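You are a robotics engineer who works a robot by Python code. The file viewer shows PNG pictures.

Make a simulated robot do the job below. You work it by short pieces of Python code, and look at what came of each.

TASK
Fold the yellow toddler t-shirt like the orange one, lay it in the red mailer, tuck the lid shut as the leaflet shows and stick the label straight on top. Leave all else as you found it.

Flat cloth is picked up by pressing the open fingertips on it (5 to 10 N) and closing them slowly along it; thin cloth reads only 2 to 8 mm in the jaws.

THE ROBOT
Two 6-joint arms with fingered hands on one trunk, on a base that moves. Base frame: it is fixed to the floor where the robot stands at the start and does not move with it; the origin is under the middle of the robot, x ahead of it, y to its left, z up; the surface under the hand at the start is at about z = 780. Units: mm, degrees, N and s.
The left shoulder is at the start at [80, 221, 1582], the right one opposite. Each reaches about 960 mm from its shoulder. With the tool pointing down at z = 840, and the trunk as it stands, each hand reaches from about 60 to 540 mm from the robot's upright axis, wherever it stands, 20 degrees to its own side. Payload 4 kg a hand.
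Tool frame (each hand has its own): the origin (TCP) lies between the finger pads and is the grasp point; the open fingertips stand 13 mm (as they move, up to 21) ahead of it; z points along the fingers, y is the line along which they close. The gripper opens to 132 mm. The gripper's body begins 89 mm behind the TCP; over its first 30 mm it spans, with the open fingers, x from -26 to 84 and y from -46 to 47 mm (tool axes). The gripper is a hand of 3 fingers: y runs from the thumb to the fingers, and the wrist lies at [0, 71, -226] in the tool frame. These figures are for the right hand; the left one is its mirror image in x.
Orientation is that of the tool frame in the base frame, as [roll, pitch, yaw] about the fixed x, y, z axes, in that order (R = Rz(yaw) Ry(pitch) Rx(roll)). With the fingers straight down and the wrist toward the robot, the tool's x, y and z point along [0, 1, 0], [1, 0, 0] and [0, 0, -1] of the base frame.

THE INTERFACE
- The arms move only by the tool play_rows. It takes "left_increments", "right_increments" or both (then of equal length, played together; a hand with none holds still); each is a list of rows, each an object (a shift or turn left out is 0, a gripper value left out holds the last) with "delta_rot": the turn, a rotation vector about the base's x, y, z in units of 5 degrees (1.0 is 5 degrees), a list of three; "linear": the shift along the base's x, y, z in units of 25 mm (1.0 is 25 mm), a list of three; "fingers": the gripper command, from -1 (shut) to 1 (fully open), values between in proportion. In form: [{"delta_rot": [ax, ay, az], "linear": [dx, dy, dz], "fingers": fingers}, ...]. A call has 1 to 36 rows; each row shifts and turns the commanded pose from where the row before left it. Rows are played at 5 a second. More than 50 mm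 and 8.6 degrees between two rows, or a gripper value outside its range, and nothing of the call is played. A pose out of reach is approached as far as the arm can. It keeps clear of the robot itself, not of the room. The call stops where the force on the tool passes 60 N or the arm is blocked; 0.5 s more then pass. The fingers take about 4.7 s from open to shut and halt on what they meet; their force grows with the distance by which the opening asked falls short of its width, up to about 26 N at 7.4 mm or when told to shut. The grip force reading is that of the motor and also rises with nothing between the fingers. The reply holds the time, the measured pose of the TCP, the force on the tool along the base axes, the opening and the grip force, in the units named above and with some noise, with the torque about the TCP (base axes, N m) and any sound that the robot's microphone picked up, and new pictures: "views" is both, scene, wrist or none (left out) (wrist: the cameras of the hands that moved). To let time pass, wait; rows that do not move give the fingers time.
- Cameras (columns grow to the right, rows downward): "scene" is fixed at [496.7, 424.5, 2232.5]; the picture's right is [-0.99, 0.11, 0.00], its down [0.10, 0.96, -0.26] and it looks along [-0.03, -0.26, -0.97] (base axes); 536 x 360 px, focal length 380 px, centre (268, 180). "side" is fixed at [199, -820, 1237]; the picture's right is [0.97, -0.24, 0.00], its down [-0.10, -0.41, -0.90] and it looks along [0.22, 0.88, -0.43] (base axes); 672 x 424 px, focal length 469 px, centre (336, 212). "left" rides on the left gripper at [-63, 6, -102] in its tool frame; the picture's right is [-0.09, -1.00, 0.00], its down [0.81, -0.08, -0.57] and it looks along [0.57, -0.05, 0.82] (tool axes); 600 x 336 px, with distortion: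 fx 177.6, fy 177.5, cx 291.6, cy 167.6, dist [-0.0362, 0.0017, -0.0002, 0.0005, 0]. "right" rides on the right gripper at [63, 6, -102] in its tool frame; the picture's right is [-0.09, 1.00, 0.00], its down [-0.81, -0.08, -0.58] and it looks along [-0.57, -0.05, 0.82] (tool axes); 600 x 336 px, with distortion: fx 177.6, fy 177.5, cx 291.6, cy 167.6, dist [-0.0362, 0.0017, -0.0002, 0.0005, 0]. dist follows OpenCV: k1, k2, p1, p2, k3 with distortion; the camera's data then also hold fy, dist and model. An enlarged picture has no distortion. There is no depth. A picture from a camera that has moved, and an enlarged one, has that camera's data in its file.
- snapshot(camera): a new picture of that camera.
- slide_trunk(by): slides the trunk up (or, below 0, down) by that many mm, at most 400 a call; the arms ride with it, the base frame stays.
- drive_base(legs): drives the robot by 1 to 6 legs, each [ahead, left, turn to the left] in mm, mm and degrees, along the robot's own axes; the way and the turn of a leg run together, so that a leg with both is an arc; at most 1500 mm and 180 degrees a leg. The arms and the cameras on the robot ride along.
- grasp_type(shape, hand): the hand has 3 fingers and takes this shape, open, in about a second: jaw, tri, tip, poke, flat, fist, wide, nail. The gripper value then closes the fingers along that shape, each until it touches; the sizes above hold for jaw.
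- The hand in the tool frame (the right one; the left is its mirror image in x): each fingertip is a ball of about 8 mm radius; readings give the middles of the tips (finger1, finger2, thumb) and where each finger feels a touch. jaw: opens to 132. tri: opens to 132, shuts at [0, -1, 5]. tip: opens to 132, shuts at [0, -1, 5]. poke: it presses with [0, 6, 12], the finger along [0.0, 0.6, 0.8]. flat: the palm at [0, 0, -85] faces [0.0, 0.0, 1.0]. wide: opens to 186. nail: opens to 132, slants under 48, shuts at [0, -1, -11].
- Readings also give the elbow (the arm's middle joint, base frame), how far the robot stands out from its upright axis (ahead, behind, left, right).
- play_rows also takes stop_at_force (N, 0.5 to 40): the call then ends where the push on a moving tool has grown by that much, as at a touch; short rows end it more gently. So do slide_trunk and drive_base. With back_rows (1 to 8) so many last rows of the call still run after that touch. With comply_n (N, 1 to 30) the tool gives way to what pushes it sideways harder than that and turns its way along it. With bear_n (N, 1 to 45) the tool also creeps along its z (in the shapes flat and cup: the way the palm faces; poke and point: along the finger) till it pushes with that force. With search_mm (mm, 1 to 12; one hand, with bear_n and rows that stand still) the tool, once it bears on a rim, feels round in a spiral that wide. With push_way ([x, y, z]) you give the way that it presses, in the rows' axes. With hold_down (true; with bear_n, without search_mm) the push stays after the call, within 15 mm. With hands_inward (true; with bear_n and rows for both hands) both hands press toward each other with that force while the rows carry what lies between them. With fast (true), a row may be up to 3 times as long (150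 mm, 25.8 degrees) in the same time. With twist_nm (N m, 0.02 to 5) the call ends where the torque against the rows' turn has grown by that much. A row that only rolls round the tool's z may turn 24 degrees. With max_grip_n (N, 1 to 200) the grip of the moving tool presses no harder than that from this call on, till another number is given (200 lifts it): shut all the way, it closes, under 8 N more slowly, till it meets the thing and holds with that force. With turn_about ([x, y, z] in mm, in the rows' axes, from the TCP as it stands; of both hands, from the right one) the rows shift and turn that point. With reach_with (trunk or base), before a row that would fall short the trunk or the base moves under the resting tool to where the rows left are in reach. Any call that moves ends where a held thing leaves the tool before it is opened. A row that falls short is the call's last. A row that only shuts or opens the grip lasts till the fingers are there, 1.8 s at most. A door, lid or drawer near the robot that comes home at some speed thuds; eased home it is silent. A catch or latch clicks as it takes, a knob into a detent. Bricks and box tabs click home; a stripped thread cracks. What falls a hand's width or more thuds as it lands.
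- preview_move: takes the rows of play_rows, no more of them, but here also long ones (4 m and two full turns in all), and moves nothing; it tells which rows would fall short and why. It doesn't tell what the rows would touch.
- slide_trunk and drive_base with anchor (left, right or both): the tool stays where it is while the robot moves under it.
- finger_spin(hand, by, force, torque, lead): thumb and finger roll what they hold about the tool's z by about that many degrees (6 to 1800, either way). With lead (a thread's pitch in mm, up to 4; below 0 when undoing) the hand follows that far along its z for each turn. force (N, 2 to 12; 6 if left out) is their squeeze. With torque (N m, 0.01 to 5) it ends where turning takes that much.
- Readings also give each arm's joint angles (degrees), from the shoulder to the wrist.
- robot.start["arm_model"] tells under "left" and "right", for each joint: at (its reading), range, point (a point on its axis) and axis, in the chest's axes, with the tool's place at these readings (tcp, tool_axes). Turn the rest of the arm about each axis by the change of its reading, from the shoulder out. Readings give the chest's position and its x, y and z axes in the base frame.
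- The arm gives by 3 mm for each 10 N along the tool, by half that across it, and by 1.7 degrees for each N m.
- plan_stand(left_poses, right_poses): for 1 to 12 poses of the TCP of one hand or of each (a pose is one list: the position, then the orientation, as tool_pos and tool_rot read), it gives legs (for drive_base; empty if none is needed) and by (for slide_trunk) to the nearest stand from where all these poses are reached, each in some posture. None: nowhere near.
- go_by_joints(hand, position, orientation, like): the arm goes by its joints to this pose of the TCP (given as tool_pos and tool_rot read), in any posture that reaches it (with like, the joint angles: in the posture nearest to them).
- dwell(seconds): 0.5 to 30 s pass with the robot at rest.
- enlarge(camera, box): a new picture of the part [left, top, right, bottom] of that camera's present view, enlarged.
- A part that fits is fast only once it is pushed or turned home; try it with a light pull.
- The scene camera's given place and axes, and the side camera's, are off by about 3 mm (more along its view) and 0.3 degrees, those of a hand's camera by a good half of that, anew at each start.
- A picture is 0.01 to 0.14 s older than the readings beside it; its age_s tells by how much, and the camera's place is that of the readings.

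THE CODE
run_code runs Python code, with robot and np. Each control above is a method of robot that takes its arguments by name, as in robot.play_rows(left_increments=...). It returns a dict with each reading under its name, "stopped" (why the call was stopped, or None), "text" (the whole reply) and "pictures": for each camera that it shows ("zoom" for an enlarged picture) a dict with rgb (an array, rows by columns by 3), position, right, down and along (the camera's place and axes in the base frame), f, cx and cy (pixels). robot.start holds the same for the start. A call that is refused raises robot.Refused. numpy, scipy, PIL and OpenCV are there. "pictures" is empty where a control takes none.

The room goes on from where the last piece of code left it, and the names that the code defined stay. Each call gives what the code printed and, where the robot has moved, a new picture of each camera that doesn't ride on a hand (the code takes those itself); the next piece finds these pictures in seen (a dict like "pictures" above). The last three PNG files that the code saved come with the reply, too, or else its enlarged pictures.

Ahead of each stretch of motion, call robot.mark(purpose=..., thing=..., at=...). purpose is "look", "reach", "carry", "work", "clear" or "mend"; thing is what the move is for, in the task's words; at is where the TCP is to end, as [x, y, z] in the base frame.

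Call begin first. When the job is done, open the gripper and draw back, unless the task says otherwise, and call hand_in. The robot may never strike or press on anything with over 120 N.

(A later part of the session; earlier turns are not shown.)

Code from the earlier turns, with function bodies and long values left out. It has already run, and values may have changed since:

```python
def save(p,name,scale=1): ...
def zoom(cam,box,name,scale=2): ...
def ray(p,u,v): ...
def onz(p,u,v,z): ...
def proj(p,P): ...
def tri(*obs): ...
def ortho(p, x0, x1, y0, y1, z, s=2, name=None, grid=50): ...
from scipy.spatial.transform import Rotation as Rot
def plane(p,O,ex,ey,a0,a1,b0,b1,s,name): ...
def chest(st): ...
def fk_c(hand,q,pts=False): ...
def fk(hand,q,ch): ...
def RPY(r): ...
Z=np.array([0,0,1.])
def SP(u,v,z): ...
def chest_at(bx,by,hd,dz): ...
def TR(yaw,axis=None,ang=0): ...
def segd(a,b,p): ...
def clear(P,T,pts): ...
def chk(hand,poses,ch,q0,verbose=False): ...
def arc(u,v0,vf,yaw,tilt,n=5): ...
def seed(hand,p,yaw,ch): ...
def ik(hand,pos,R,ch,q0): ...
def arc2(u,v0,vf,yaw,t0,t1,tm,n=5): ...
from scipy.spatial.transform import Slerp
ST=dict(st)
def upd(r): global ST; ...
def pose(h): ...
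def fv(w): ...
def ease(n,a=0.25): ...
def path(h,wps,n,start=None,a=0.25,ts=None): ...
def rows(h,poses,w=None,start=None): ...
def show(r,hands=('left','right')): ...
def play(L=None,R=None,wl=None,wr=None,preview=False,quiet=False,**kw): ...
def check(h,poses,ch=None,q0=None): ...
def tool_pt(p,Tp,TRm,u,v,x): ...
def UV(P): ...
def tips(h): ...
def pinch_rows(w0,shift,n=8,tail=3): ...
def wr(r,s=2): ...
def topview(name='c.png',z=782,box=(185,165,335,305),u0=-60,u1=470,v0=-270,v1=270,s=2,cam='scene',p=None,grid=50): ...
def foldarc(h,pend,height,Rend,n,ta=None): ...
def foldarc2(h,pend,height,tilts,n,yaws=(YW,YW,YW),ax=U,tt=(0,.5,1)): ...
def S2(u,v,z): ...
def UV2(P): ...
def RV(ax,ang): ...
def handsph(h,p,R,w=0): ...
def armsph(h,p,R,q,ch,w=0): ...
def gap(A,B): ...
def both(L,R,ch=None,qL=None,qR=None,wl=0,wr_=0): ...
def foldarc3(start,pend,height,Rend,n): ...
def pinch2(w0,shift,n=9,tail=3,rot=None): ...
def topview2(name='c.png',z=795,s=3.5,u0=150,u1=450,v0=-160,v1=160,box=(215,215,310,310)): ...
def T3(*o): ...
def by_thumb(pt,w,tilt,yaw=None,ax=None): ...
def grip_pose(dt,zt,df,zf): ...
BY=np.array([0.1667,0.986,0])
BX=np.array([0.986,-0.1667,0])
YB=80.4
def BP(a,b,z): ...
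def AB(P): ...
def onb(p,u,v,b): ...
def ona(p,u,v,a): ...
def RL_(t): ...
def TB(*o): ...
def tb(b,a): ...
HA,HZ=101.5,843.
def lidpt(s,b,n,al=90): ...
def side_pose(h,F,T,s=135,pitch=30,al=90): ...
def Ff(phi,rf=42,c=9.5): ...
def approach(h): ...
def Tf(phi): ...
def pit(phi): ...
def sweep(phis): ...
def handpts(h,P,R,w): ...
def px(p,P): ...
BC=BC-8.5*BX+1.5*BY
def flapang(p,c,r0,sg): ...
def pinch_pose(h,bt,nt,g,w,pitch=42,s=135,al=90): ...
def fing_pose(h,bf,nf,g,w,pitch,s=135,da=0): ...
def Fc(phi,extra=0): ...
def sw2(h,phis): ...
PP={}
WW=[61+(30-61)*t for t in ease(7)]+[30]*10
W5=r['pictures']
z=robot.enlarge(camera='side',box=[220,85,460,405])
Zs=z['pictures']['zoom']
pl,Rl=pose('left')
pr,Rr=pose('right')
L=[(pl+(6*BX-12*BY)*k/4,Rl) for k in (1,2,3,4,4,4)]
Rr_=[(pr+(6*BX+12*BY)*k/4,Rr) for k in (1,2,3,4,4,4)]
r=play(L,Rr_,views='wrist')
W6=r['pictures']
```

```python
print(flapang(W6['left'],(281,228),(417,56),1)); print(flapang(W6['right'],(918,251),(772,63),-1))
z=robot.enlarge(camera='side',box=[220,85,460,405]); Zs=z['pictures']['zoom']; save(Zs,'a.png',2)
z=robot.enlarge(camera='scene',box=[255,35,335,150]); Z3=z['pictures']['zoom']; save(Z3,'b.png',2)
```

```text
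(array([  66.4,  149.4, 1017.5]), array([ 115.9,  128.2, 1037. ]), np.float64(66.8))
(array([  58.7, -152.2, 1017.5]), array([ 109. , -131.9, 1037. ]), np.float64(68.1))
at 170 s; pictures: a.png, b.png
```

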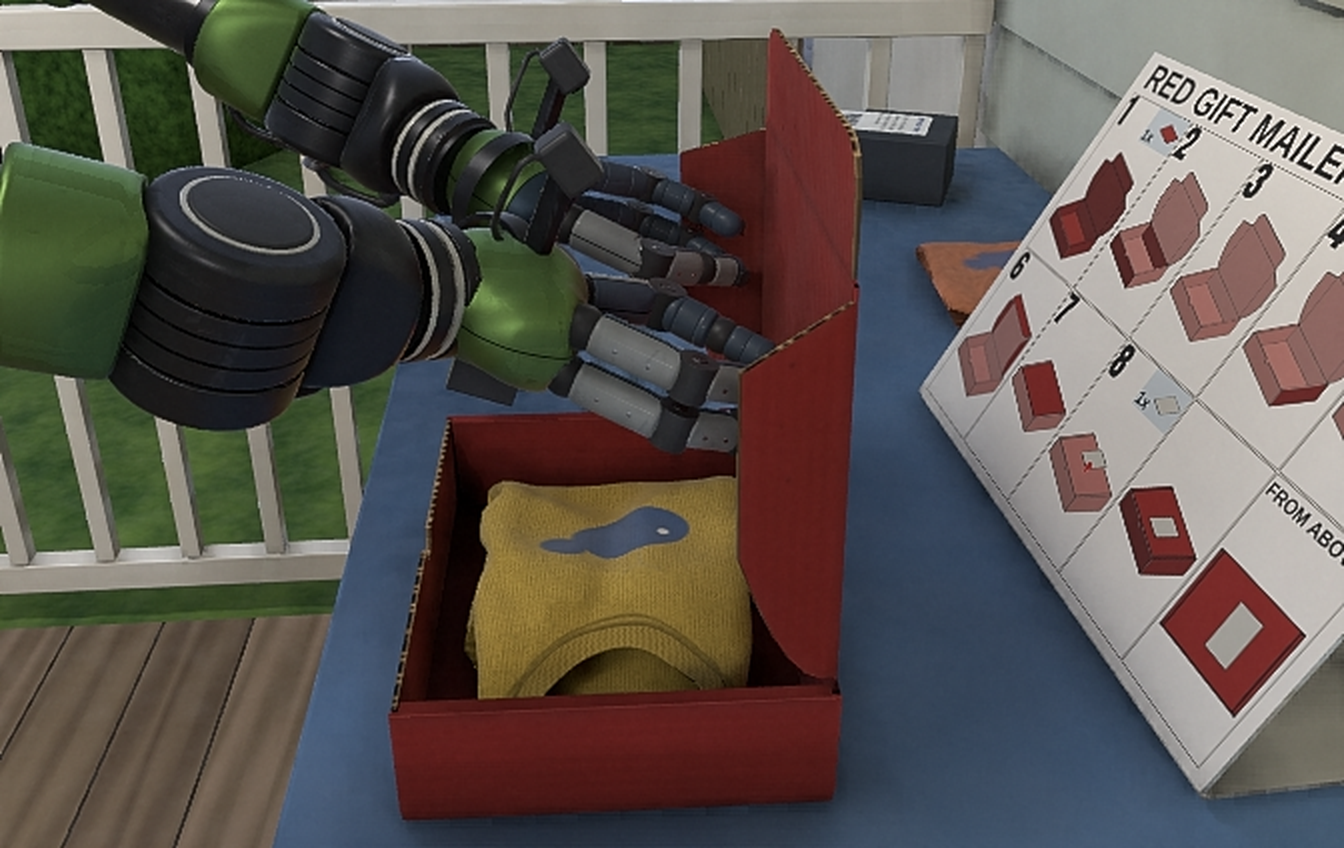

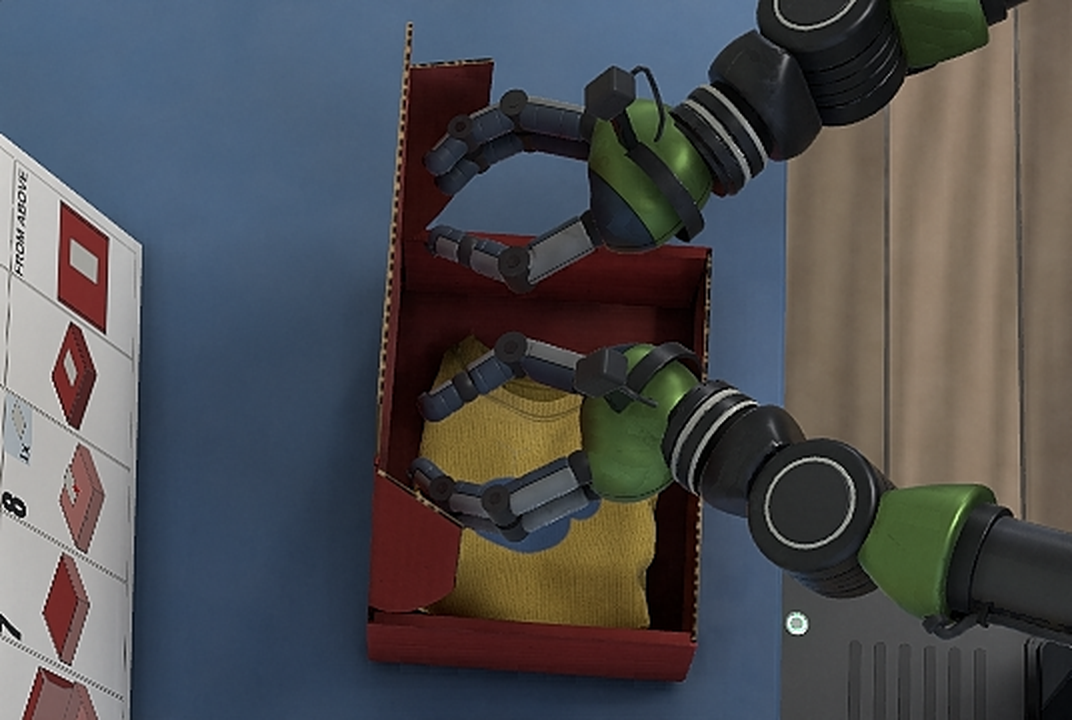

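```python
def fitbox(obs,apply=True):
    """obs: list of (world point, (a,b) model)"""
    global BC,BX,BY,YB
    W=np.array([o[0][:2] for o in obs]); M=np.array([o[1] for o in obs],float)
    w0,m0=W.mean(0),M.mean(0); H=(M-m0).T@(W-w0); th=np.arctan2(H[0,1]-H[1,0],H[0,0]+H[1,1])
    R2=np.array([[np.cos(th),-np.sin(th)],[np.sin(th),np.cos(th)]]); c=w0-R2@m0
    print('centre',c.round(1),'yaw',round(np.degrees(th),2),'shift',AB(np.r_[c,0])[:2].round(1),'res',((M@R2.T+c)-W).round(1).tolist())
    if apply: BC=np.r_[c,0]; BX=np.r_[R2[:,0],0]; BY=np.r_[R2[:,1],0]; YB=90+np.degrees(th)
fitbox([(onz(Zs,390/2,713/2,843),(-102.5,-139)),(onz(Zs,840/2,694/2,843),(102.5,-139)),(onz(Z3,711/2,249/2,843),(-102.5,-139)),(onz(Z3,696/2,643/2,843),(-102.5,139)),(onz(Z3,369/2,623/2,843),(102.5,139))])
print(flapang(W6['left'],(281,228),(417,56),1)); print(flapang(W6['right'],(918,251),(772,63),-1))
print('tuck top R',TB((Zs,857,150,2),(Z3,409,30,2)))
print('shoulder R',TB((Zs,857,287,2),(W6['right'],776,23,2)),'shoulder L',TB((Z3,376,460,2),(W6['left'],405,10,2)))
plane(Zs,BP(103,0,0),-BY,Z,-140,140,1000,1110,4,'a.png')
z=robot.enlarge(camera='side',box=[232,270,272,320]); Zn=z['pictures']['zoom']; save(Zn,'b.png',1)
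```

```text
centre [ 310.5 -250.8] yaw -10.29 shift [ 8.9 -0.8] res [[0.8, -1.1], [0.3, -0.8], [-1.1, -0.1], [-0.2, 1.9], [0.1, 0.2]]
(array([  55.6,  151. , 1017.5]), array([ 105.4,  130.3, 1037. ]), np.float64(67.5))
(array([  51.6, -150.7, 1017.5]), array([ 101.7, -129.8, 1037. ]), np.float64(67.4))
tuck top R (array([  98.7, -110.5, 1093.9]), [0.1, 0.1])
shoulder R (array([  99.1, -127.8, 1044.3]), [1.7, 1.7]) shoulder L (array([  99.3,  127.4, 1048.5]), [0.7, 0.7])
at 170 s; pictures: a.png, b.png
```

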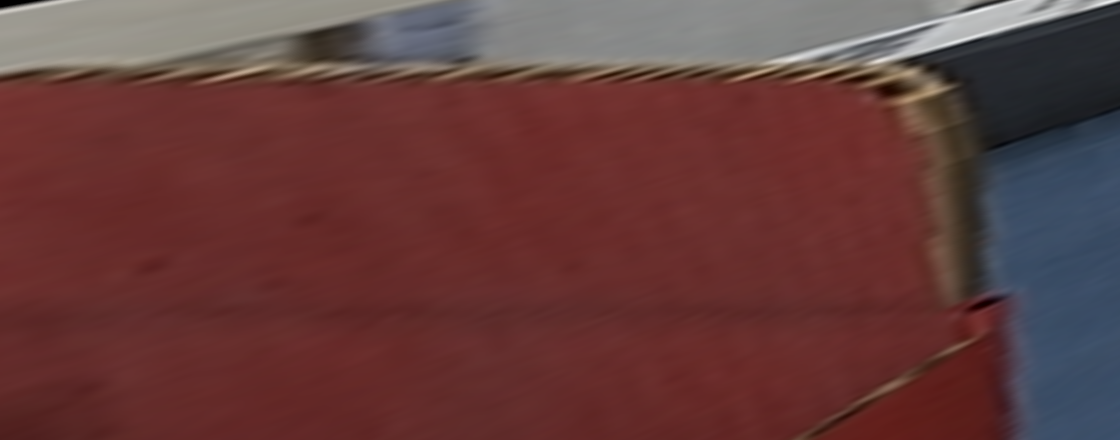

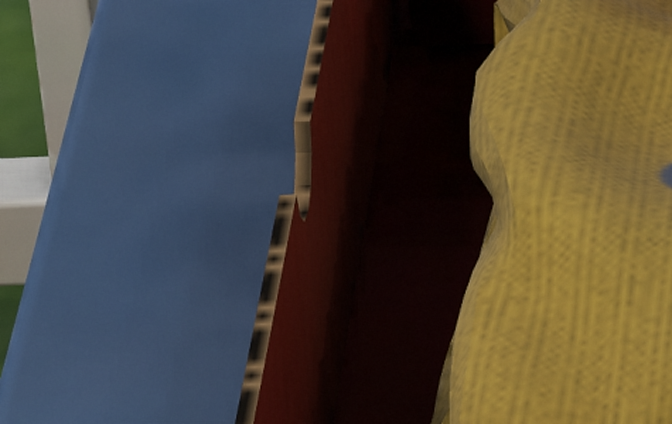

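```python
HA=101.; SC=200.5
def lidax(al):
    a=np.radians(al); return -np.cos(a)*BX+np.sin(a)*Z, -np.sin(a)*BX-np.cos(a)*Z
def tuck_pose(F,g,w,lam=25,b0=0,al=90):
    """F=(s,n) middle of the two finger tips"""
    es,en=lidax(al); g=np.radians(g); l=np.radians(lam)
    y=np.cos(g)*es+np.sin(g)*en; fw=np.sin(g)*es-np.cos(g)*en; z=np.cos(l)*fw-np.sin(l)*BY
    R=np.stack([np.cross(y,z),y,z],1)
    return lidpt(F[0],b0,F[1],al)-R@np.array([0,w/2+8,5]),R
def Ft(psi,r,c=9.5):
    f=np.radians(psi); return np.array([SC+r*np.cos(f)+c*np.sin(f),r*np.sin(f)-c*np.cos(f)])
def lid_grip(h,al,bf=137.5,nf=35,s=160,g=35,w=43,tilt=0):
    """contact finger at (bf,nf), thumb behind the lid, tool along -es"""
    sg=1 if h=='left' else -1; es,en=lidax(al); eb=sg*BY; g=np.radians(g); t=np.radians(tilt)
    y=np.cos(g)*eb+np.sin(g)*en; u=-np.sin(g)*eb+np.cos(g)*en; z=-es*np.cos(t)+u*np.sin(t)
    R=np.stack([np.cross(y,z),y,z],1); xs=12*np.sign(R[:,0]@u)
    return lidpt(s,sg*bf,nf,al)-R@np.array([xs,w/2+8,5]),R
ch=chest(ST); qL=ST['left_joint angles']; qR=ST['right_joint angles']
for lam in (0,15,25,35):
    print('lam',lam)
    q=qL
    for psi,g in ((-10,-30),(0,-17),(30,1),(60,17),(75,22),(90,15),(122,4)):
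        q,e=ik('left',*tuck_pose(Ft(psi,40),g,50,lam),ch,q); print('  ',psi,q.round(),round(e,1))
for tilt in (0,-15,15):
  for h,q in (('left',qL),('right',qR)):
    print(h,tilt)
    for al in (90,70,50,35,24):
        q,e=ik(h,*lid_grip(h,al,tilt=tilt),ch,q); print('  ',al,q.round(),round(e,1))
```

```text
lam 0
   -10 [-40.  -4.   0. 105. -13. -85.  40.] 0.0
   0 [-45.  -8.   0. 102. -24. -70.  48.] 0.0
   30 [-50. -11.   0.  92. -48. -54.  70.] 0.0
   60 [-53.  -8.   0.  76. -78. -49. 100.] 0.0
   75 [-54.  -6.   0.  68. -89. -50. 112.] 0.0
   90 [-55.  -8.   0.  74. -77. -50. 102.] 0.0
   122 [-55. -10.   0.  80. -59. -50.  87.] 0.0
lam 15
   -10 [-32.  -9.   0. 108.   0. -77.  20.] 0.0
   0 [-35. -13.   0. 106.  -9. -60.  24.] 0.0
   30 [-41. -17.   0.  97. -34. -37.  45.] 0.0
   60 [-43. -14.   0.  81. -82. -28.  90.] 0.0
   75 [ -44.  -12.    0.   74. -101.  -31.  108.] 0.0
   90 [-45. -14.   0.  80. -82. -29.  92.] 0.0
   122 [-45. -16.   0.  85. -54. -31.  68.] 0.0
lam 25
   -10 [-25. -10.   0. 108.  11. -75.   4.] 0.0
   0 [-27. -15.   0. 106.   5. -57.   4.] 0.0
   30 [-32. -18.   0.  98. -11. -30.  14.] 0.0
   60 [-34. -16.   0.  84. -79. -13.  76.] 0.0
   75 [ -35.  -15.    0.   77. -116.  -15.  113.] 0.0
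   90 [-36. -17.   0.  82. -80. -13.  80.] 0.0
   122 [-36. -18.   0.  86. -32. -18.  36.] 0.0
lam 35
   -10 [-18. -10.   0. 106.  21. -76. -11.] 0.0
   0 [-19. -14.   0. 104.  19. -58. -17.] 0.0
   30 [-23. -18.   0.  98.  18. -31. -24.] 0.0
   60 [-25. -17.   0.  85.  45.  -6. -58.] 0.0
   75 [-25. -15.   0.  79. -32.   6.  18.] 0.0
   90 [-26. -17.   0.  83.  46.  -5. -57.] 0.0
   122 [-25. -18.   0.  87.  22. -17. -29.] 0.0
left 0
   90 [-33.  -6.   0. 102. 164.  55. -12.] 157.0
   70 [-34. -22.   0. 110. 164.  32. -13.] 88.4
   50 [-31. -32.   0. 104. 164.   2. -20.] 25.9
   35 [-26. -32.   0.  89. 164. -26. -29.] 6.4
   24 [-23. -27.   0.  71. 164. -49. -37.] 20.0
right 0
   90 [ -5.   1.   0. 100.  31. -75. 129.] 0.0
   70 [ -8. -19.   0. 112.  35. -50. 114.] 0.0
   50 [-14. -32.   0. 106.  75. -20.  64.] 0.0
   35 [-23. -33.   0.  90. 159. -27. -25.] 0.0
   24 [-21. -28.   0.  71. 164. -49. -37.] 10.4
left -15
   90 [-32.  -8.   0. 103. 164.  52. -19.] 97.8
   70 [-31. -24.   0. 110. 164.  27. -22.] 31.9
   50 [-26. -32.   0. 100. 164.  -9. -30.] 23.3
   35 [-20. -30.   0.  80. 164. -41. -39.] 47.1
   24 [-17. -21.   0.  54. 164. -68. -48.] 55.0
right -15
   90 [-30.  -9.   0. 104. 164.  52. -21.] 102.2
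   70 [-30. -25.   0. 110. 164.  26. -23.] 37.9
   50 [-24. -33.   0. 100. 164. -10. -30.] 15.2
   35 [-19. -31.   0.  80. 164. -42. -40.] 37.5
   24 [-16. -21.   0.  54. 164. -68. -49.] 44.8
left 15
   90 [-34.  -5.   0. 101. 164.  57.  -3.] 217.6
   70 [-36. -22.   0. 110. 164.  35.  -5.] 146.9
   50 [-35. -31.   0. 106. 164.   9. -11.] 79.5
   35 [ -8. -32.   0.  96. 103. -34.  34.] 0.0
   24 [-11. -30.   0.  82. 133. -42.  -3.] 0.0
right 15
   90 [ -0.   8.   0.  90.  40. -84. 131.] 0.0
   70 [ -0. -12.   0. 107.  44. -67. 116.] 0.0
   50 [ -0. -28.   0. 107.  64. -45.  81.] 0.0
   35 [ -1. -32.   0.  96.  98. -40.  36.] 0.0
   24 [ -1. -31.   0.  82. 122. -48.   3.] 0.0
at 170 s; pictures: none, as the robot has not moved
```

```python
from scipy.spatial import cKDTree
def boxpts(al=90,phi=67.5,psi=0,walls=True):
    es,en=lidax(al); O=BP(HA,0,HZ); P=[]
    s,b=np.meshgrid(np.arange(0,201,3.),np.arange(-128,129,3.2)); P.append(np.stack([s.ravel(),b.ravel(),0*s.ravel()],1))
    r,b=np.meshgrid(np.arange(0,51,2.5),np.arange(-124,125,3.1)); f=np.radians(psi); P.append(np.stack([SC+r.ravel()*np.cos(f),b.ravel(),r.ravel()*np.sin(f)],1))
    s,r=np.meshgrid(np.arange(6,195,2.),np.arange(0,55,2.)); s=s.ravel(); r=r.ravel(); m=r<=np.interp(s,[6,15,25,45,88,174,194],[3,14,24,35,54,54,0]); s=s[m]; r=r[m]; f=np.radians(phi)
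    for sg in (1,-1): P.append(np.stack([s,sg*(128+r*np.cos(f)),r*np.sin(f)],1))
    P=np.vstack(P); W=O+P[:,:1]*es+P[:,1:2]*BY+P[:,2:]*en
    if walls:
        E=[]
        for zz in np.arange(783,843,3.3):
            for a in (-101,101): E+= [BP(a,b,zz) for b in np.arange(-138,139,3)]
            for b in (-137.5,-131.5,131.5,137.5): E+= [BP(a,b,zz) for a in np.arange(-101,102,3)]
        W=np.vstack([W,E])
    return cKDTree(W)
def hs2(h,p,R,w):
    sx=1 if h=='right' else -1; o=w/2
    S=[((0,0,-125),46,'body'),((sx*63,6,-102),22,'cam'),((sx*45,6,-125),20,'cam'),((-sx*42,0,-135),20,'blk'),((0,26,-172),42,'wr'),((0,71,-226),58,'wr')]
    for x,sg,nm in ((12,1,'f+'),(-12,1,'f-'),(0,-1,'th')):
        J=np.array([(x,sg*26,-89),(x,sg*(41+o*.45),-45),(x,sg*(23+o*.8),-15),(x,sg*(8.5+o),5)]); rr=[13,12.5,10,8]
        for i in range(3):
            for t in (0,.33,.66): S.append((J[i]+(J[i+1]-J[i])*t,rr[i]+(rr[i+1]-rr[i])*t,nm+str(i)))
        S.append((J[3],8,nm+'tip'))
    return np.array([p+R@np.array(c) for c,_,_ in S]),np.array([r for _,r,_ in S]),[n for _,_,n in S]
def clr(h,poses,ws,tree):
    out=[]
    for i,(p,R) in enumerate(poses):
        C,r,nm=hs2(h,p,R,ws[i] if np.ndim(ws) else ws); t=tree[i] if isinstance(tree,list) else tree
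        d=t.query(C)[0]-r-1.5; k=d.argmin(); out.append(f'{d[k]:.0f}{nm[k]}')
    print(h,' '.join(out))
T0=boxpts(89.6,67.5,0)
LAM=8; B0=10
pl,Rl=pose('left'); pr,Rr=pose('right')
Lend=tuck_pose((SC+42,-22),-30,50,LAM,B0); Lov=tuck_pose((SC+66,-16),-28,50,LAM,B0); Lfr=tuck_pose((SC+58,25),-22,50,LAM,B0)
Rm=Slerp([0,1],Rot.from_matrix(np.array([Rl,Lfr[1]])))
n=22
L=path('left',[(BP(55,68,990),Rm(.08).as_matrix()),(BP(45,40,1035),Rm(.55).as_matrix()),Lfr,Lov,Lend],n,ts=[0,.14,.44,.74,.89,1])
Rend=lid_grip('right',90,bf=200,nf=32,tilt=15)
Rm2=Slerp([0,1],Rot.from_matrix(np.array([Rr,Rend[1]])))
R_=path('right',[(BP(30,-95,980),Rm2(.05).as_matrix()),(BP(22,-165,988),Rm2(.35).as_matrix()),(BP(52,-200,998),Rm2(.75).as_matrix()),Rend],n,ts=[0,.2,.48,.76,1])
wL=np.interp(np.arange(n),[0,10],[31,50]); wR=np.interp(np.arange(n),[0,8,18],[30,30,43])
clr('left',L,wL,T0); clr('right',R_,wR,T0)
QL,QR=both(L,R_,wl=50,wr_=43)
play(L,R_,wL,wR,preview=True)
```

```text
left 15f-tip 17f-tip 20f-tip 24f-tip 26f-tip 28f-tip 29f-tip 30f-tip 30f-tip 28f-tip 26f-tip 24f-tip 22f-tip 18f+tip 14f+tip 8f+tip 6f+tip 5thtip 2thtip 1thtip 0thtip 1thtip
right 14f+tip 18f+1 20f+1 21f+2 21f+2 20f+2 13f+tip 10f+tip 19f+tip 16thtip 10thtip 6thtip 1th2 -1th1 5th1 10th1 13th1 15th1 17th1 20th1 21th2 22th2
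left err 0.0 lidclear 19 min [-41. -24.   0.  89. -12. -83. -10.] max [-24.  -7.   0. 114. 107. -15.  50.] maxstep 22.0
right err 0.0 lidclear 6 min [-19. -30.   0.  88.  41. -89.  -7.] max [ 10.   9.   0. 112. 102. -23. 125.] maxstep 16.0
gap (24, 7, 7) 0
every row is in reach
left fingertips at the last pose, as now bent (base frame): [[425.0, -273.0, 1078.0], [432.0, -250.0, 1076.0], [405.0, -257.0, 1037.0]]
right fingertips at the last pose, as now bent (base frame): [[365.0, -471.0, 997.0], [347.0, -455.0, 1003.0], [389.0, -430.0, 1001.0]]
at 170 s; pictures: scene, side
```

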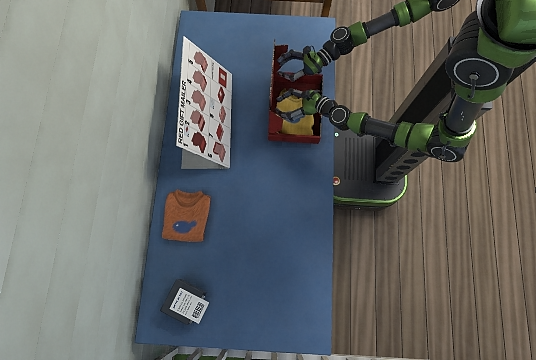

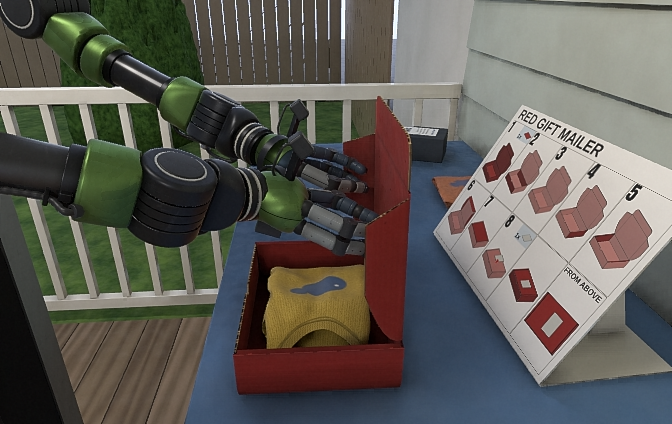

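```python
Lend=tuck_pose((SC+43,-21),-31,50,LAM,B0); Lov=tuck_pose((SC+66,-14),-28,50,LAM,B0)
L=path('left',[(BP(55,68,990),Rm(.08).as_matrix()),(BP(45,40,1035),Rm(.55).as_matrix()),Lfr,Lov,Lend],n,ts=[0,.14,.44,.74,.89,1])
R_=path('right',[(BP(25,-100,980),Rm2(.05).as_matrix()),(BP(10,-175,988),Rm2(.35).as_matrix()),(BP(40,-222,998),Rm2(.72).as_matrix()),Rend],n,ts=[0,.2,.46,.74,1])
clr('left',L,wL,T0); clr('right',R_,wR,T0)
QL,QR=both(L,R_,wl=50,wr_=43)
C,rr,nm=hs2('left',*Lend,50); d=T0.query(C)[0]-rr-1.5; print([(nm[i],round(d[i])) for i in np.argsort(d)[:6]])
```

```text
left 15f-tip 17f-tip 20f-tip 24f-tip 26f-tip 28f-tip 29f-tip 30f-tip 30f-tip 28f-tip 26f-tip 24f-tip 22f-tip 18f+tip 14f+tip 8f+tip 5f+tip 7thtip 4thtip 3thtip 2thtip 2thtip
right 14f+tip 18f+1 20f+1 20f+2 21f+2 18f+tip 16f+tip 23f+tip 28thtip 23thtip 22thtip 21th2 19th1 21th1 25th1 26th1 28th1 27th1 24th1 23th1 22th2 22th2
left err 0.0 lidclear 20 min [-41. -24.   0.  89. -12. -83. -10.] max [-24.  -7.   0. 114. 107. -15.  50.] maxstep 22.0
right err 0.0 lidclear 6 min [-19. -31.   0.  88.  41. -89.  -7.] max [ 15.   9.   0. 113. 102. -23. 125.] maxstep 16.0
gap (24, 7, 7) 0
[('thtip', 2), ('f-2', 4), ('f-2', 4), ('f+2', 5), ('f+2', 6), ('f+1', 7)]
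at 170 s; pictures: none, as the robot has not moved
```

```python
robot.mark(purpose='reach',thing='red mailer lid tuck flap',at=[float(x) for x in Lend[0]])
r=play(L,R_,wL,wR,views='wrist'); wr(r); W7=r['pictures']
for h in ('left','right'): print(h,[AB(np.array(t)).round(1) for t in tips(h)])
z=robot.enlarge(camera='side',box=[300,50,460,250]); Zs=z['pictures']['zoom']; save(Zs,'c.png',1)
```

```text
t 175.3 stopped: None
left [412.7, -258.9, 1065.8] [119.6, 4.2, 72.5] F [2.7, -1.2, 15.6] w 56.8 g 0.0
right [371.7, -448.4, 1005.1] [-180.0, 15.1, -45.2] F [-0.3, -0.8, 0.2] w 42.2 g 0.1
  > left_touch: [-, [15.1, 47.5, 14.1], -]
  > left joints allow a turn about the tool's z of: [210.0, -120.0]
  > right joints allow a turn about the tool's z of: [40.0, -40.0]
left [array([ 121.2,   -2.4, 1092.9]), array([ 131.6,   21.8, 1101.5]), array([  88.3,   10.3, 1034.5])]
right [array([  87.2, -213.7,  996.8]), array([  68.3, -200.5, 1004.3]), array([ 112.1, -157.4, 1001.3])]
at 176 s; pictures: scene, side, a.png, b.png, c.png
```

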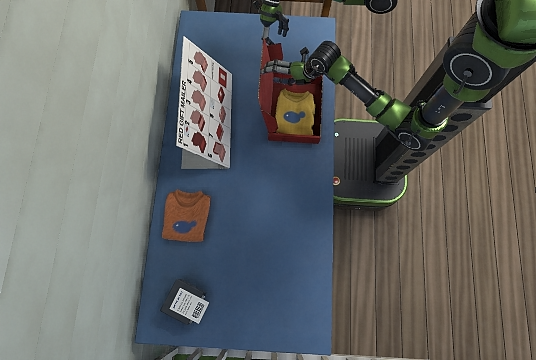

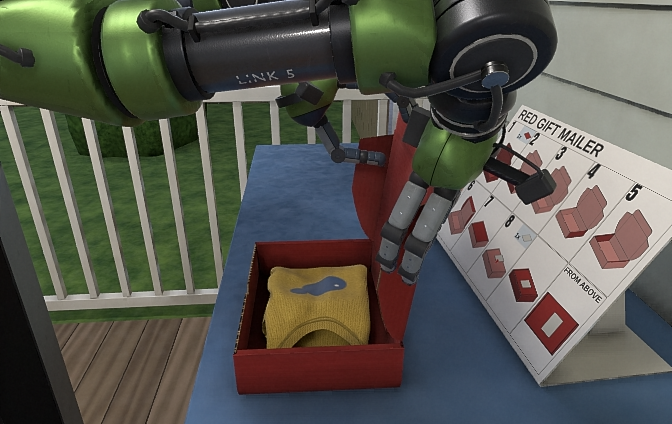

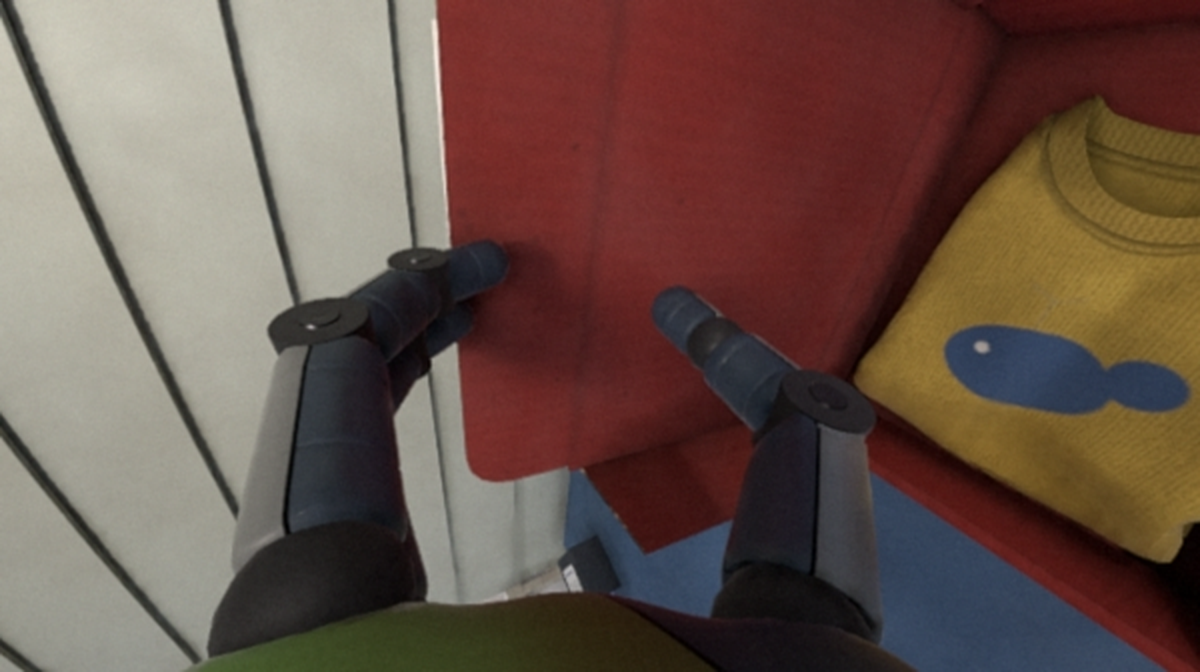

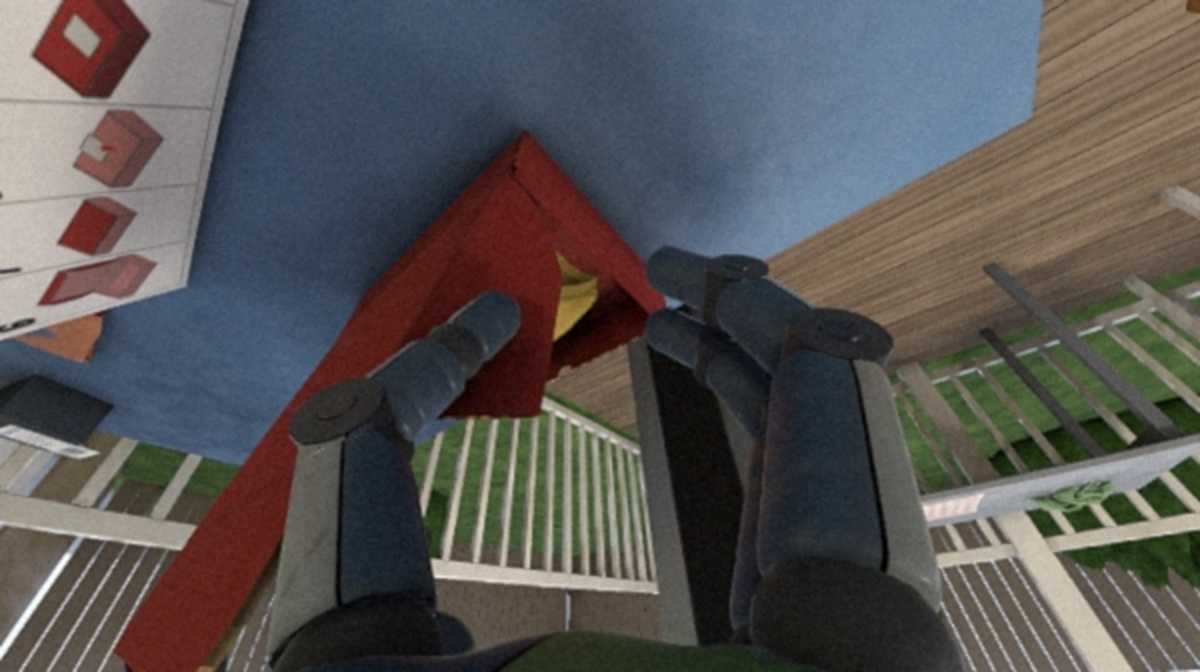

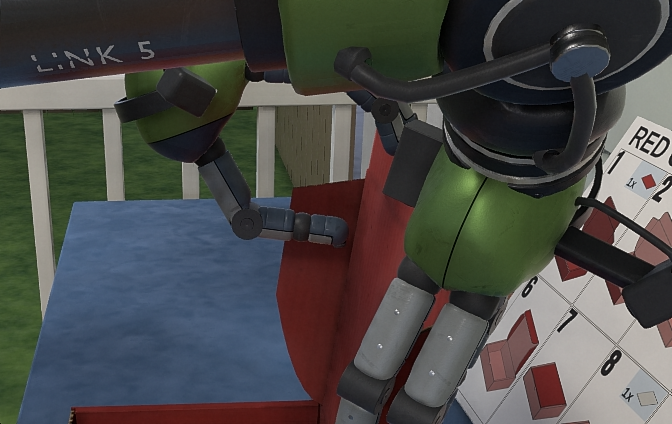

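```python
pl,Rl=pose('left')
L=[(pl+Z*k,Rl) for k in (4,10,16,20,20,20)]
robot.mark(purpose='mend',thing='red mailer lid tuck flap',at=[float(x) for x in L[-1][0]])
r=play(L,None,wl=50,views='wrist'); save(r['pictures']['left'],'a.png',2); W8=r['pictures']
print([AB(np.array(t)).round(1) for t in tips('left')])
r=robot.snapshot(camera='right'); save(r['pictures']['right'],'b.png',2)
z=robot.enlarge(camera='scene',box=[245,25,335,150]); Z3=z['pictures']['zoom']; save(Z3,'c.png',2)
```

```text
t 177.7 stopped: None
left [413.4, -259.2, 1087.1] [119.6, 4.1, 72.6] F [2.3, -0.7, 16.4] w 46.9 g 0.1
right [371.8, -448.5, 1005.1] [-179.9, 15.0, -45.2] F [-0.2, -0.6, 0.4] w 42.2 g 0.0
  > left_mean force: [2.45, -0.51, 18.72]
  > left_touch: [-, [15.9, 24.3, 12.0], -]
  > right_mean force: [-0.23, -0.8, 0.4]
  > left joints allow a turn about the tool's z of: [210.0, -120.0]
[array([ 121.9,   -2.6, 1114.2]), array([ 120.4,   21.9, 1105.6]), array([  89. ,   10.1, 1055.8])]
at 178 s; pictures: scene, side, a.png, b.png, c.png
```

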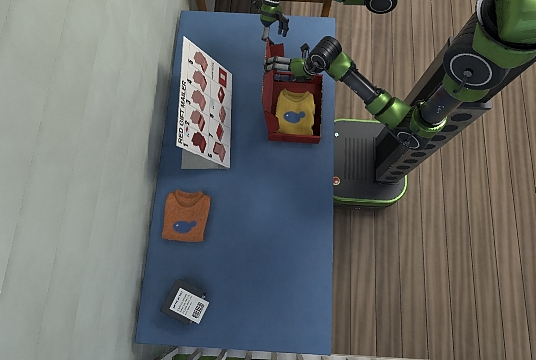

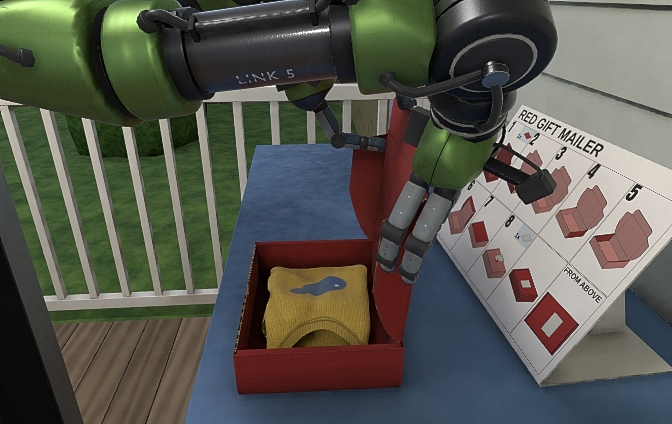

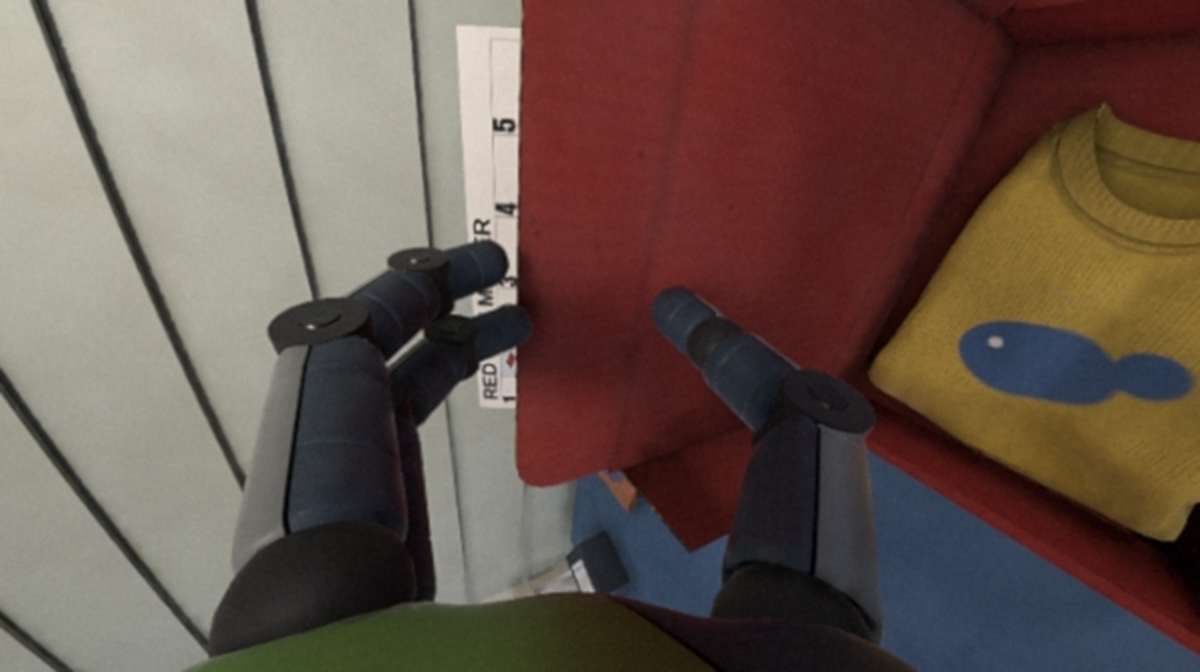

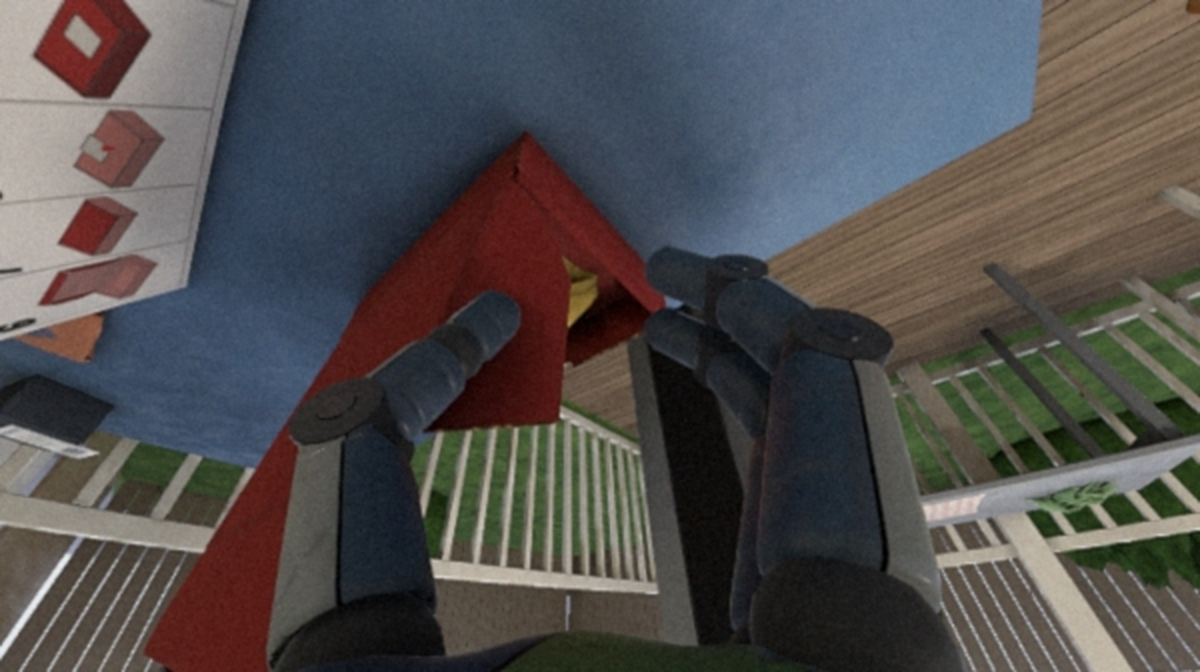

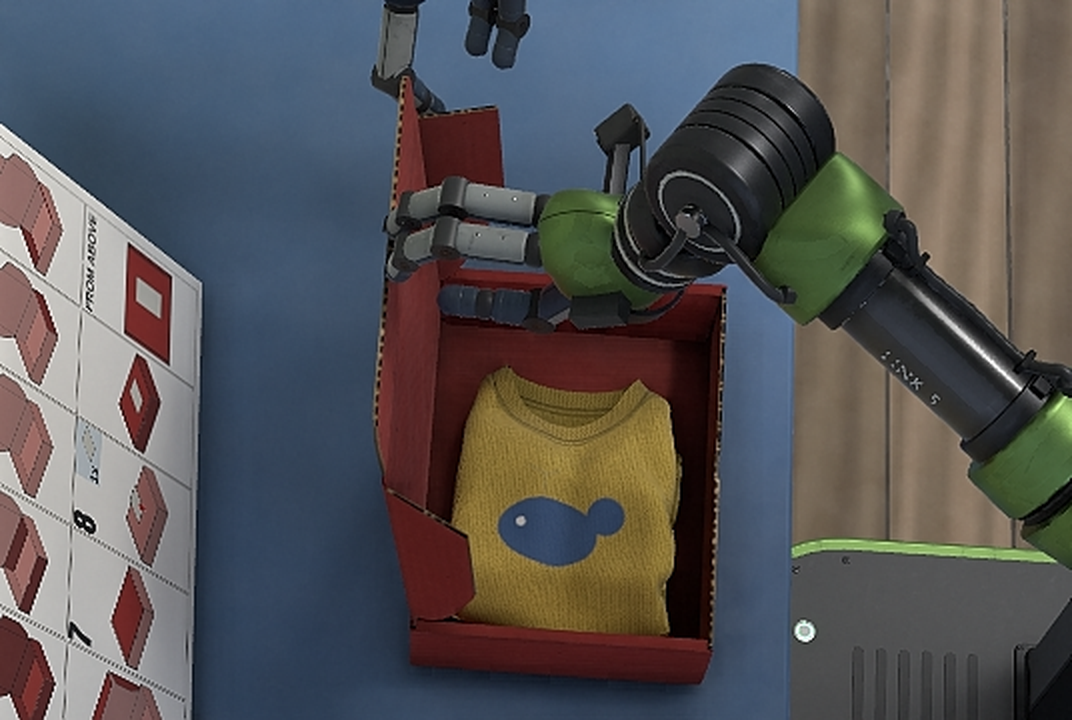

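```python
print(ST['left_fingertips'],ST['left_ft_torque'])
pl,Rl=pose('left')
L=[(pl+Z*k,Rl) for k in (5,10,14,14,14,14,14)]
robot.mark(purpose='mend',thing='red mailer lid tuck flap',at=[float(x) for x in L[-1][0]])
r=play(L,None,wl=50,views='wrist'); save(r['pictures']['left'],'a.png',2); W8=r['pictures']
print([AB(np.array(t)).round(1) for t in tips('left')],ST['left_fingertips'],ST['left_ft_torque'])
r=robot.snapshot(camera='right'); PR=r['pictures']['right']; save(PR,'b.png',2)
z=robot.enlarge(camera='scene',box=[245,25,335,150]); Z3=z['pictures']['zoom']; save(Z3,'c.png',2)
```

```text
[[-12.1, 33.0, 4.9], [12.5, 24.8, 4.3], [0.6, -34.0, 3.6]] [0.45, 0.42, 0.11]
t 179.3 stopped: None
left [412.3, -258.4, 1094.8] [120.8, 4.3, 72.7] F [1.7, -1.5, 3.9] w 49.1 g 0.1
right [372.2, -448.8, 1005.0] [-179.9, 15.1, -45.2] F [-0.2, -0.8, 0.5] w 42.2 g 0.1
  > left_mean force: [1.54, -1.34, 3.84]
  > right_mean force: [-0.24, -0.8, 0.39]
  > left joints allow a turn about the tool's z of: [210.0, -120.0]
[array([ 121.3,   -2. , 1121.5]), array([ 123.5,   21.9, 1118.6]), array([  87.1,   10.7, 1063.8])] [[-12.1, 33.0, 4.9], [12.0, 31.7, 4.9], [0.6, -34.0, 3.6]] [0.33, 0.7, 0.07]
at 179 s; pictures: scene, side, a.png, b.png, c.png
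```

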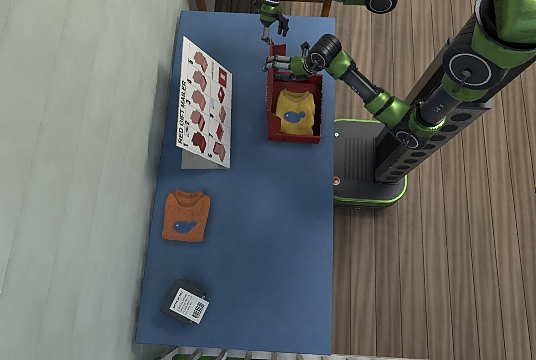

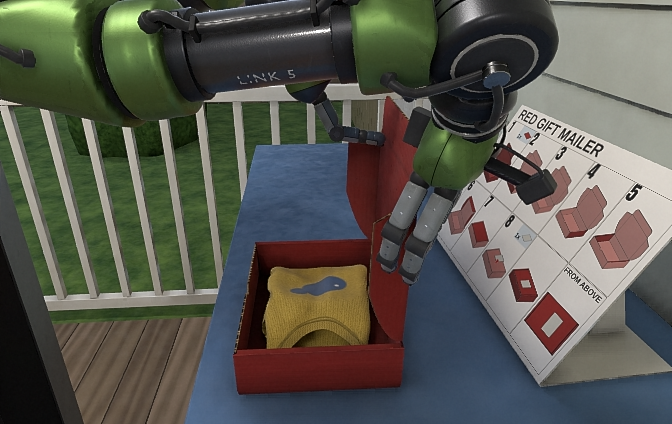

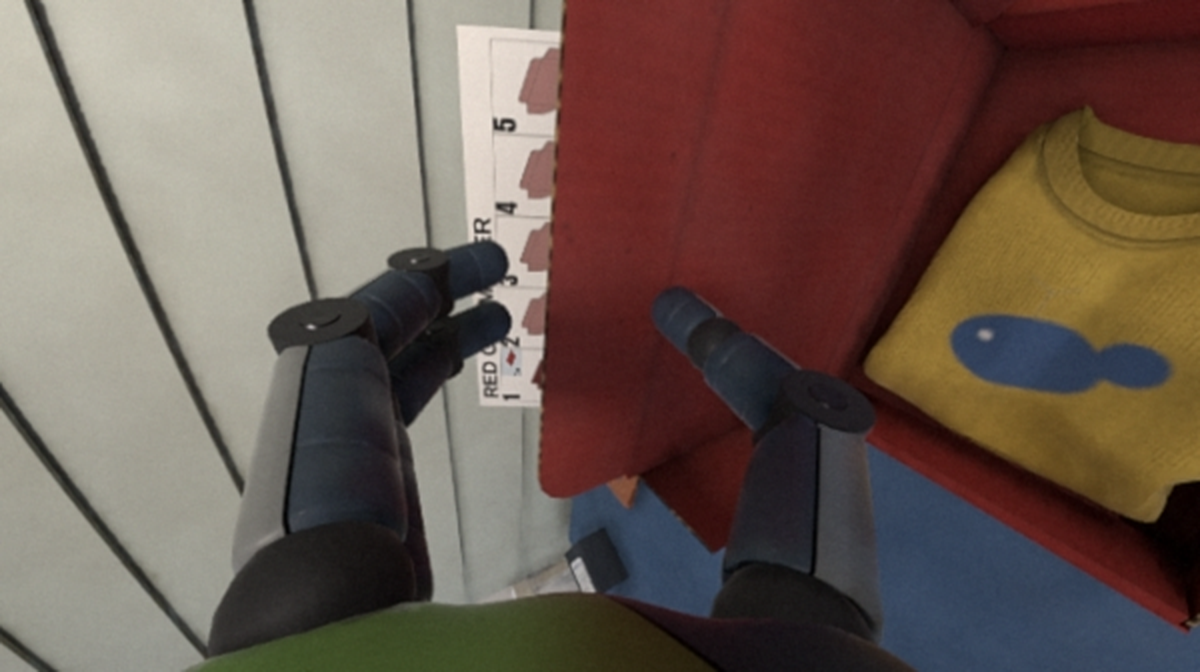

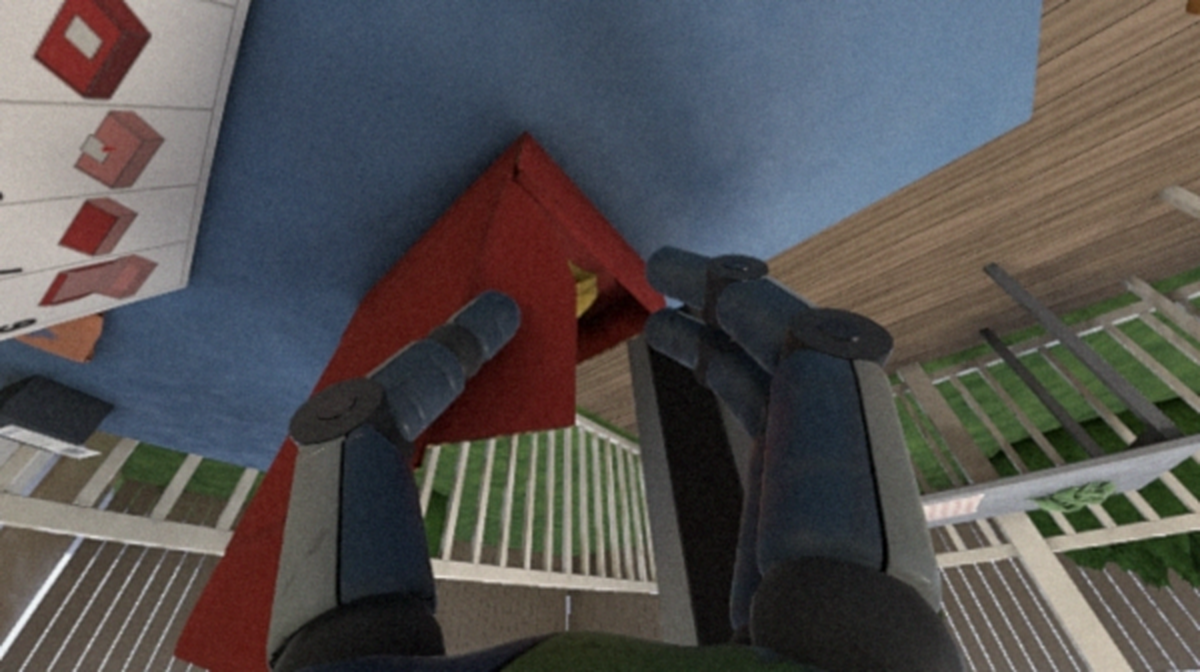

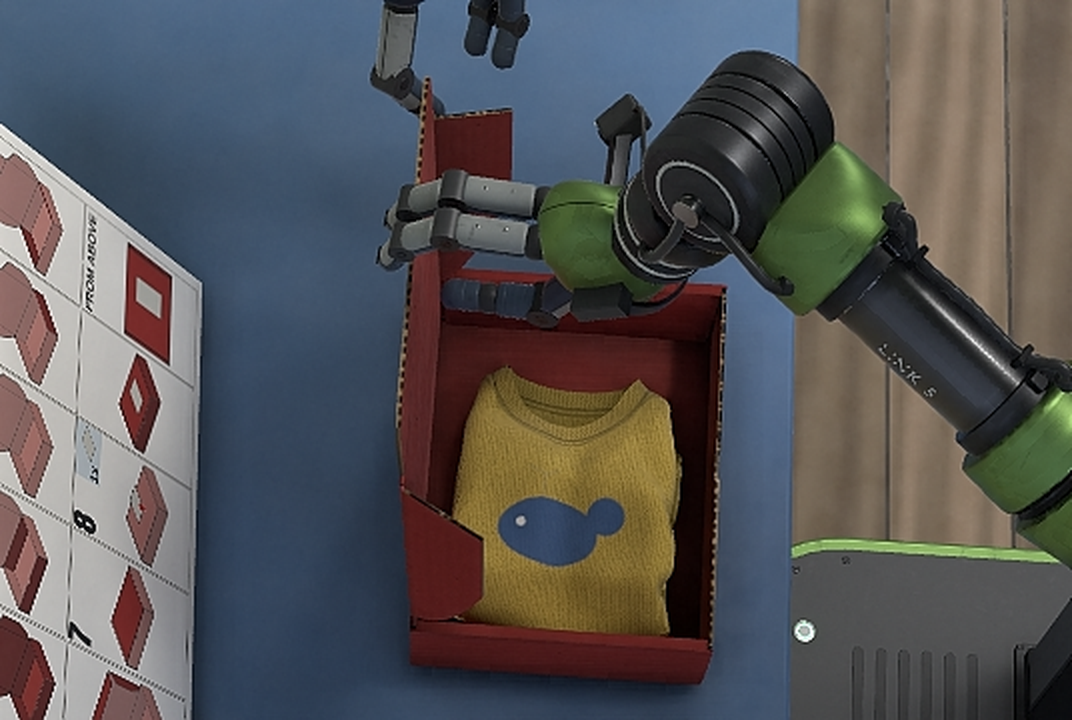

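```python
PL=W8['left']
def lineAZ(obs):
    """edge parallel to BY: intersect viewing planes in the (a,z) plane"""
    A=[];B=[]
    for p,u,v in obs:
        o,d=ray(p,u/2,v/2); o=AB(o); d2=np.array([d@BX,d[2]]); nrm=np.array([-d2[1],d2[0]])/np.linalg.norm(d2)
        A.append(nrm); B.append(nrm@o[[0,2]])
    x=np.linalg.lstsq(np.array(A),np.array(B),rcond=None)[0]; return x.round(1),(np.array(A)@x-B).round(1)
print('top edge',lineAZ([(PL,558,100),(PL,549,250),(PL,542,440),(Z3,424,110),(Z3,407,300),(Z3,400,400)]))
print('crease',lineAZ([(PL,700,100),(PL,675,250),(PL,650,390),(Z3,403,487)]))
print('shoulder L',TB((Z3,403,487,2),(PL,638,473,2)))
print('tuck corner R',TB((PR,177,655,2),(Z3,428,76,2)))
print('flap corner R',TB((PR,575,426,2),(Z3,512,110,2)),'L',TB((PL,714,551,2),(Z3,483,537,2)))
print('BR corner',TB((PR,526,131,2),(Zs if False else PR,526,131,2)) if False else AB(onz(PR,526/2,131/2,780)))
```

```text
top edge (array([ 111.7, 1103.6]), array([-0.2, -0.4,  0.6,  0.3, -0.5,  0.2]))
crease (array([ 107.7, 1050.5]), array([-1.8, -0. ,  1.9, -0.1]))
shoulder L (array([ 109.6,  125.8, 1038.4]), [1.4, 1.4])
tuck corner R (array([ 128.5, -112.3, 1094.4]), [17.7, 17.7])
flap corner R (array([  59.1, -147.3, 1021.1]), [0.3, 0.3]) L (array([  60.3,  146.6, 1020.6]), [1.7, 1.7])
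BR corner [ 104.2 -137.5  780. ]
at 179 s; pictures: none, as the robot has not moved
```

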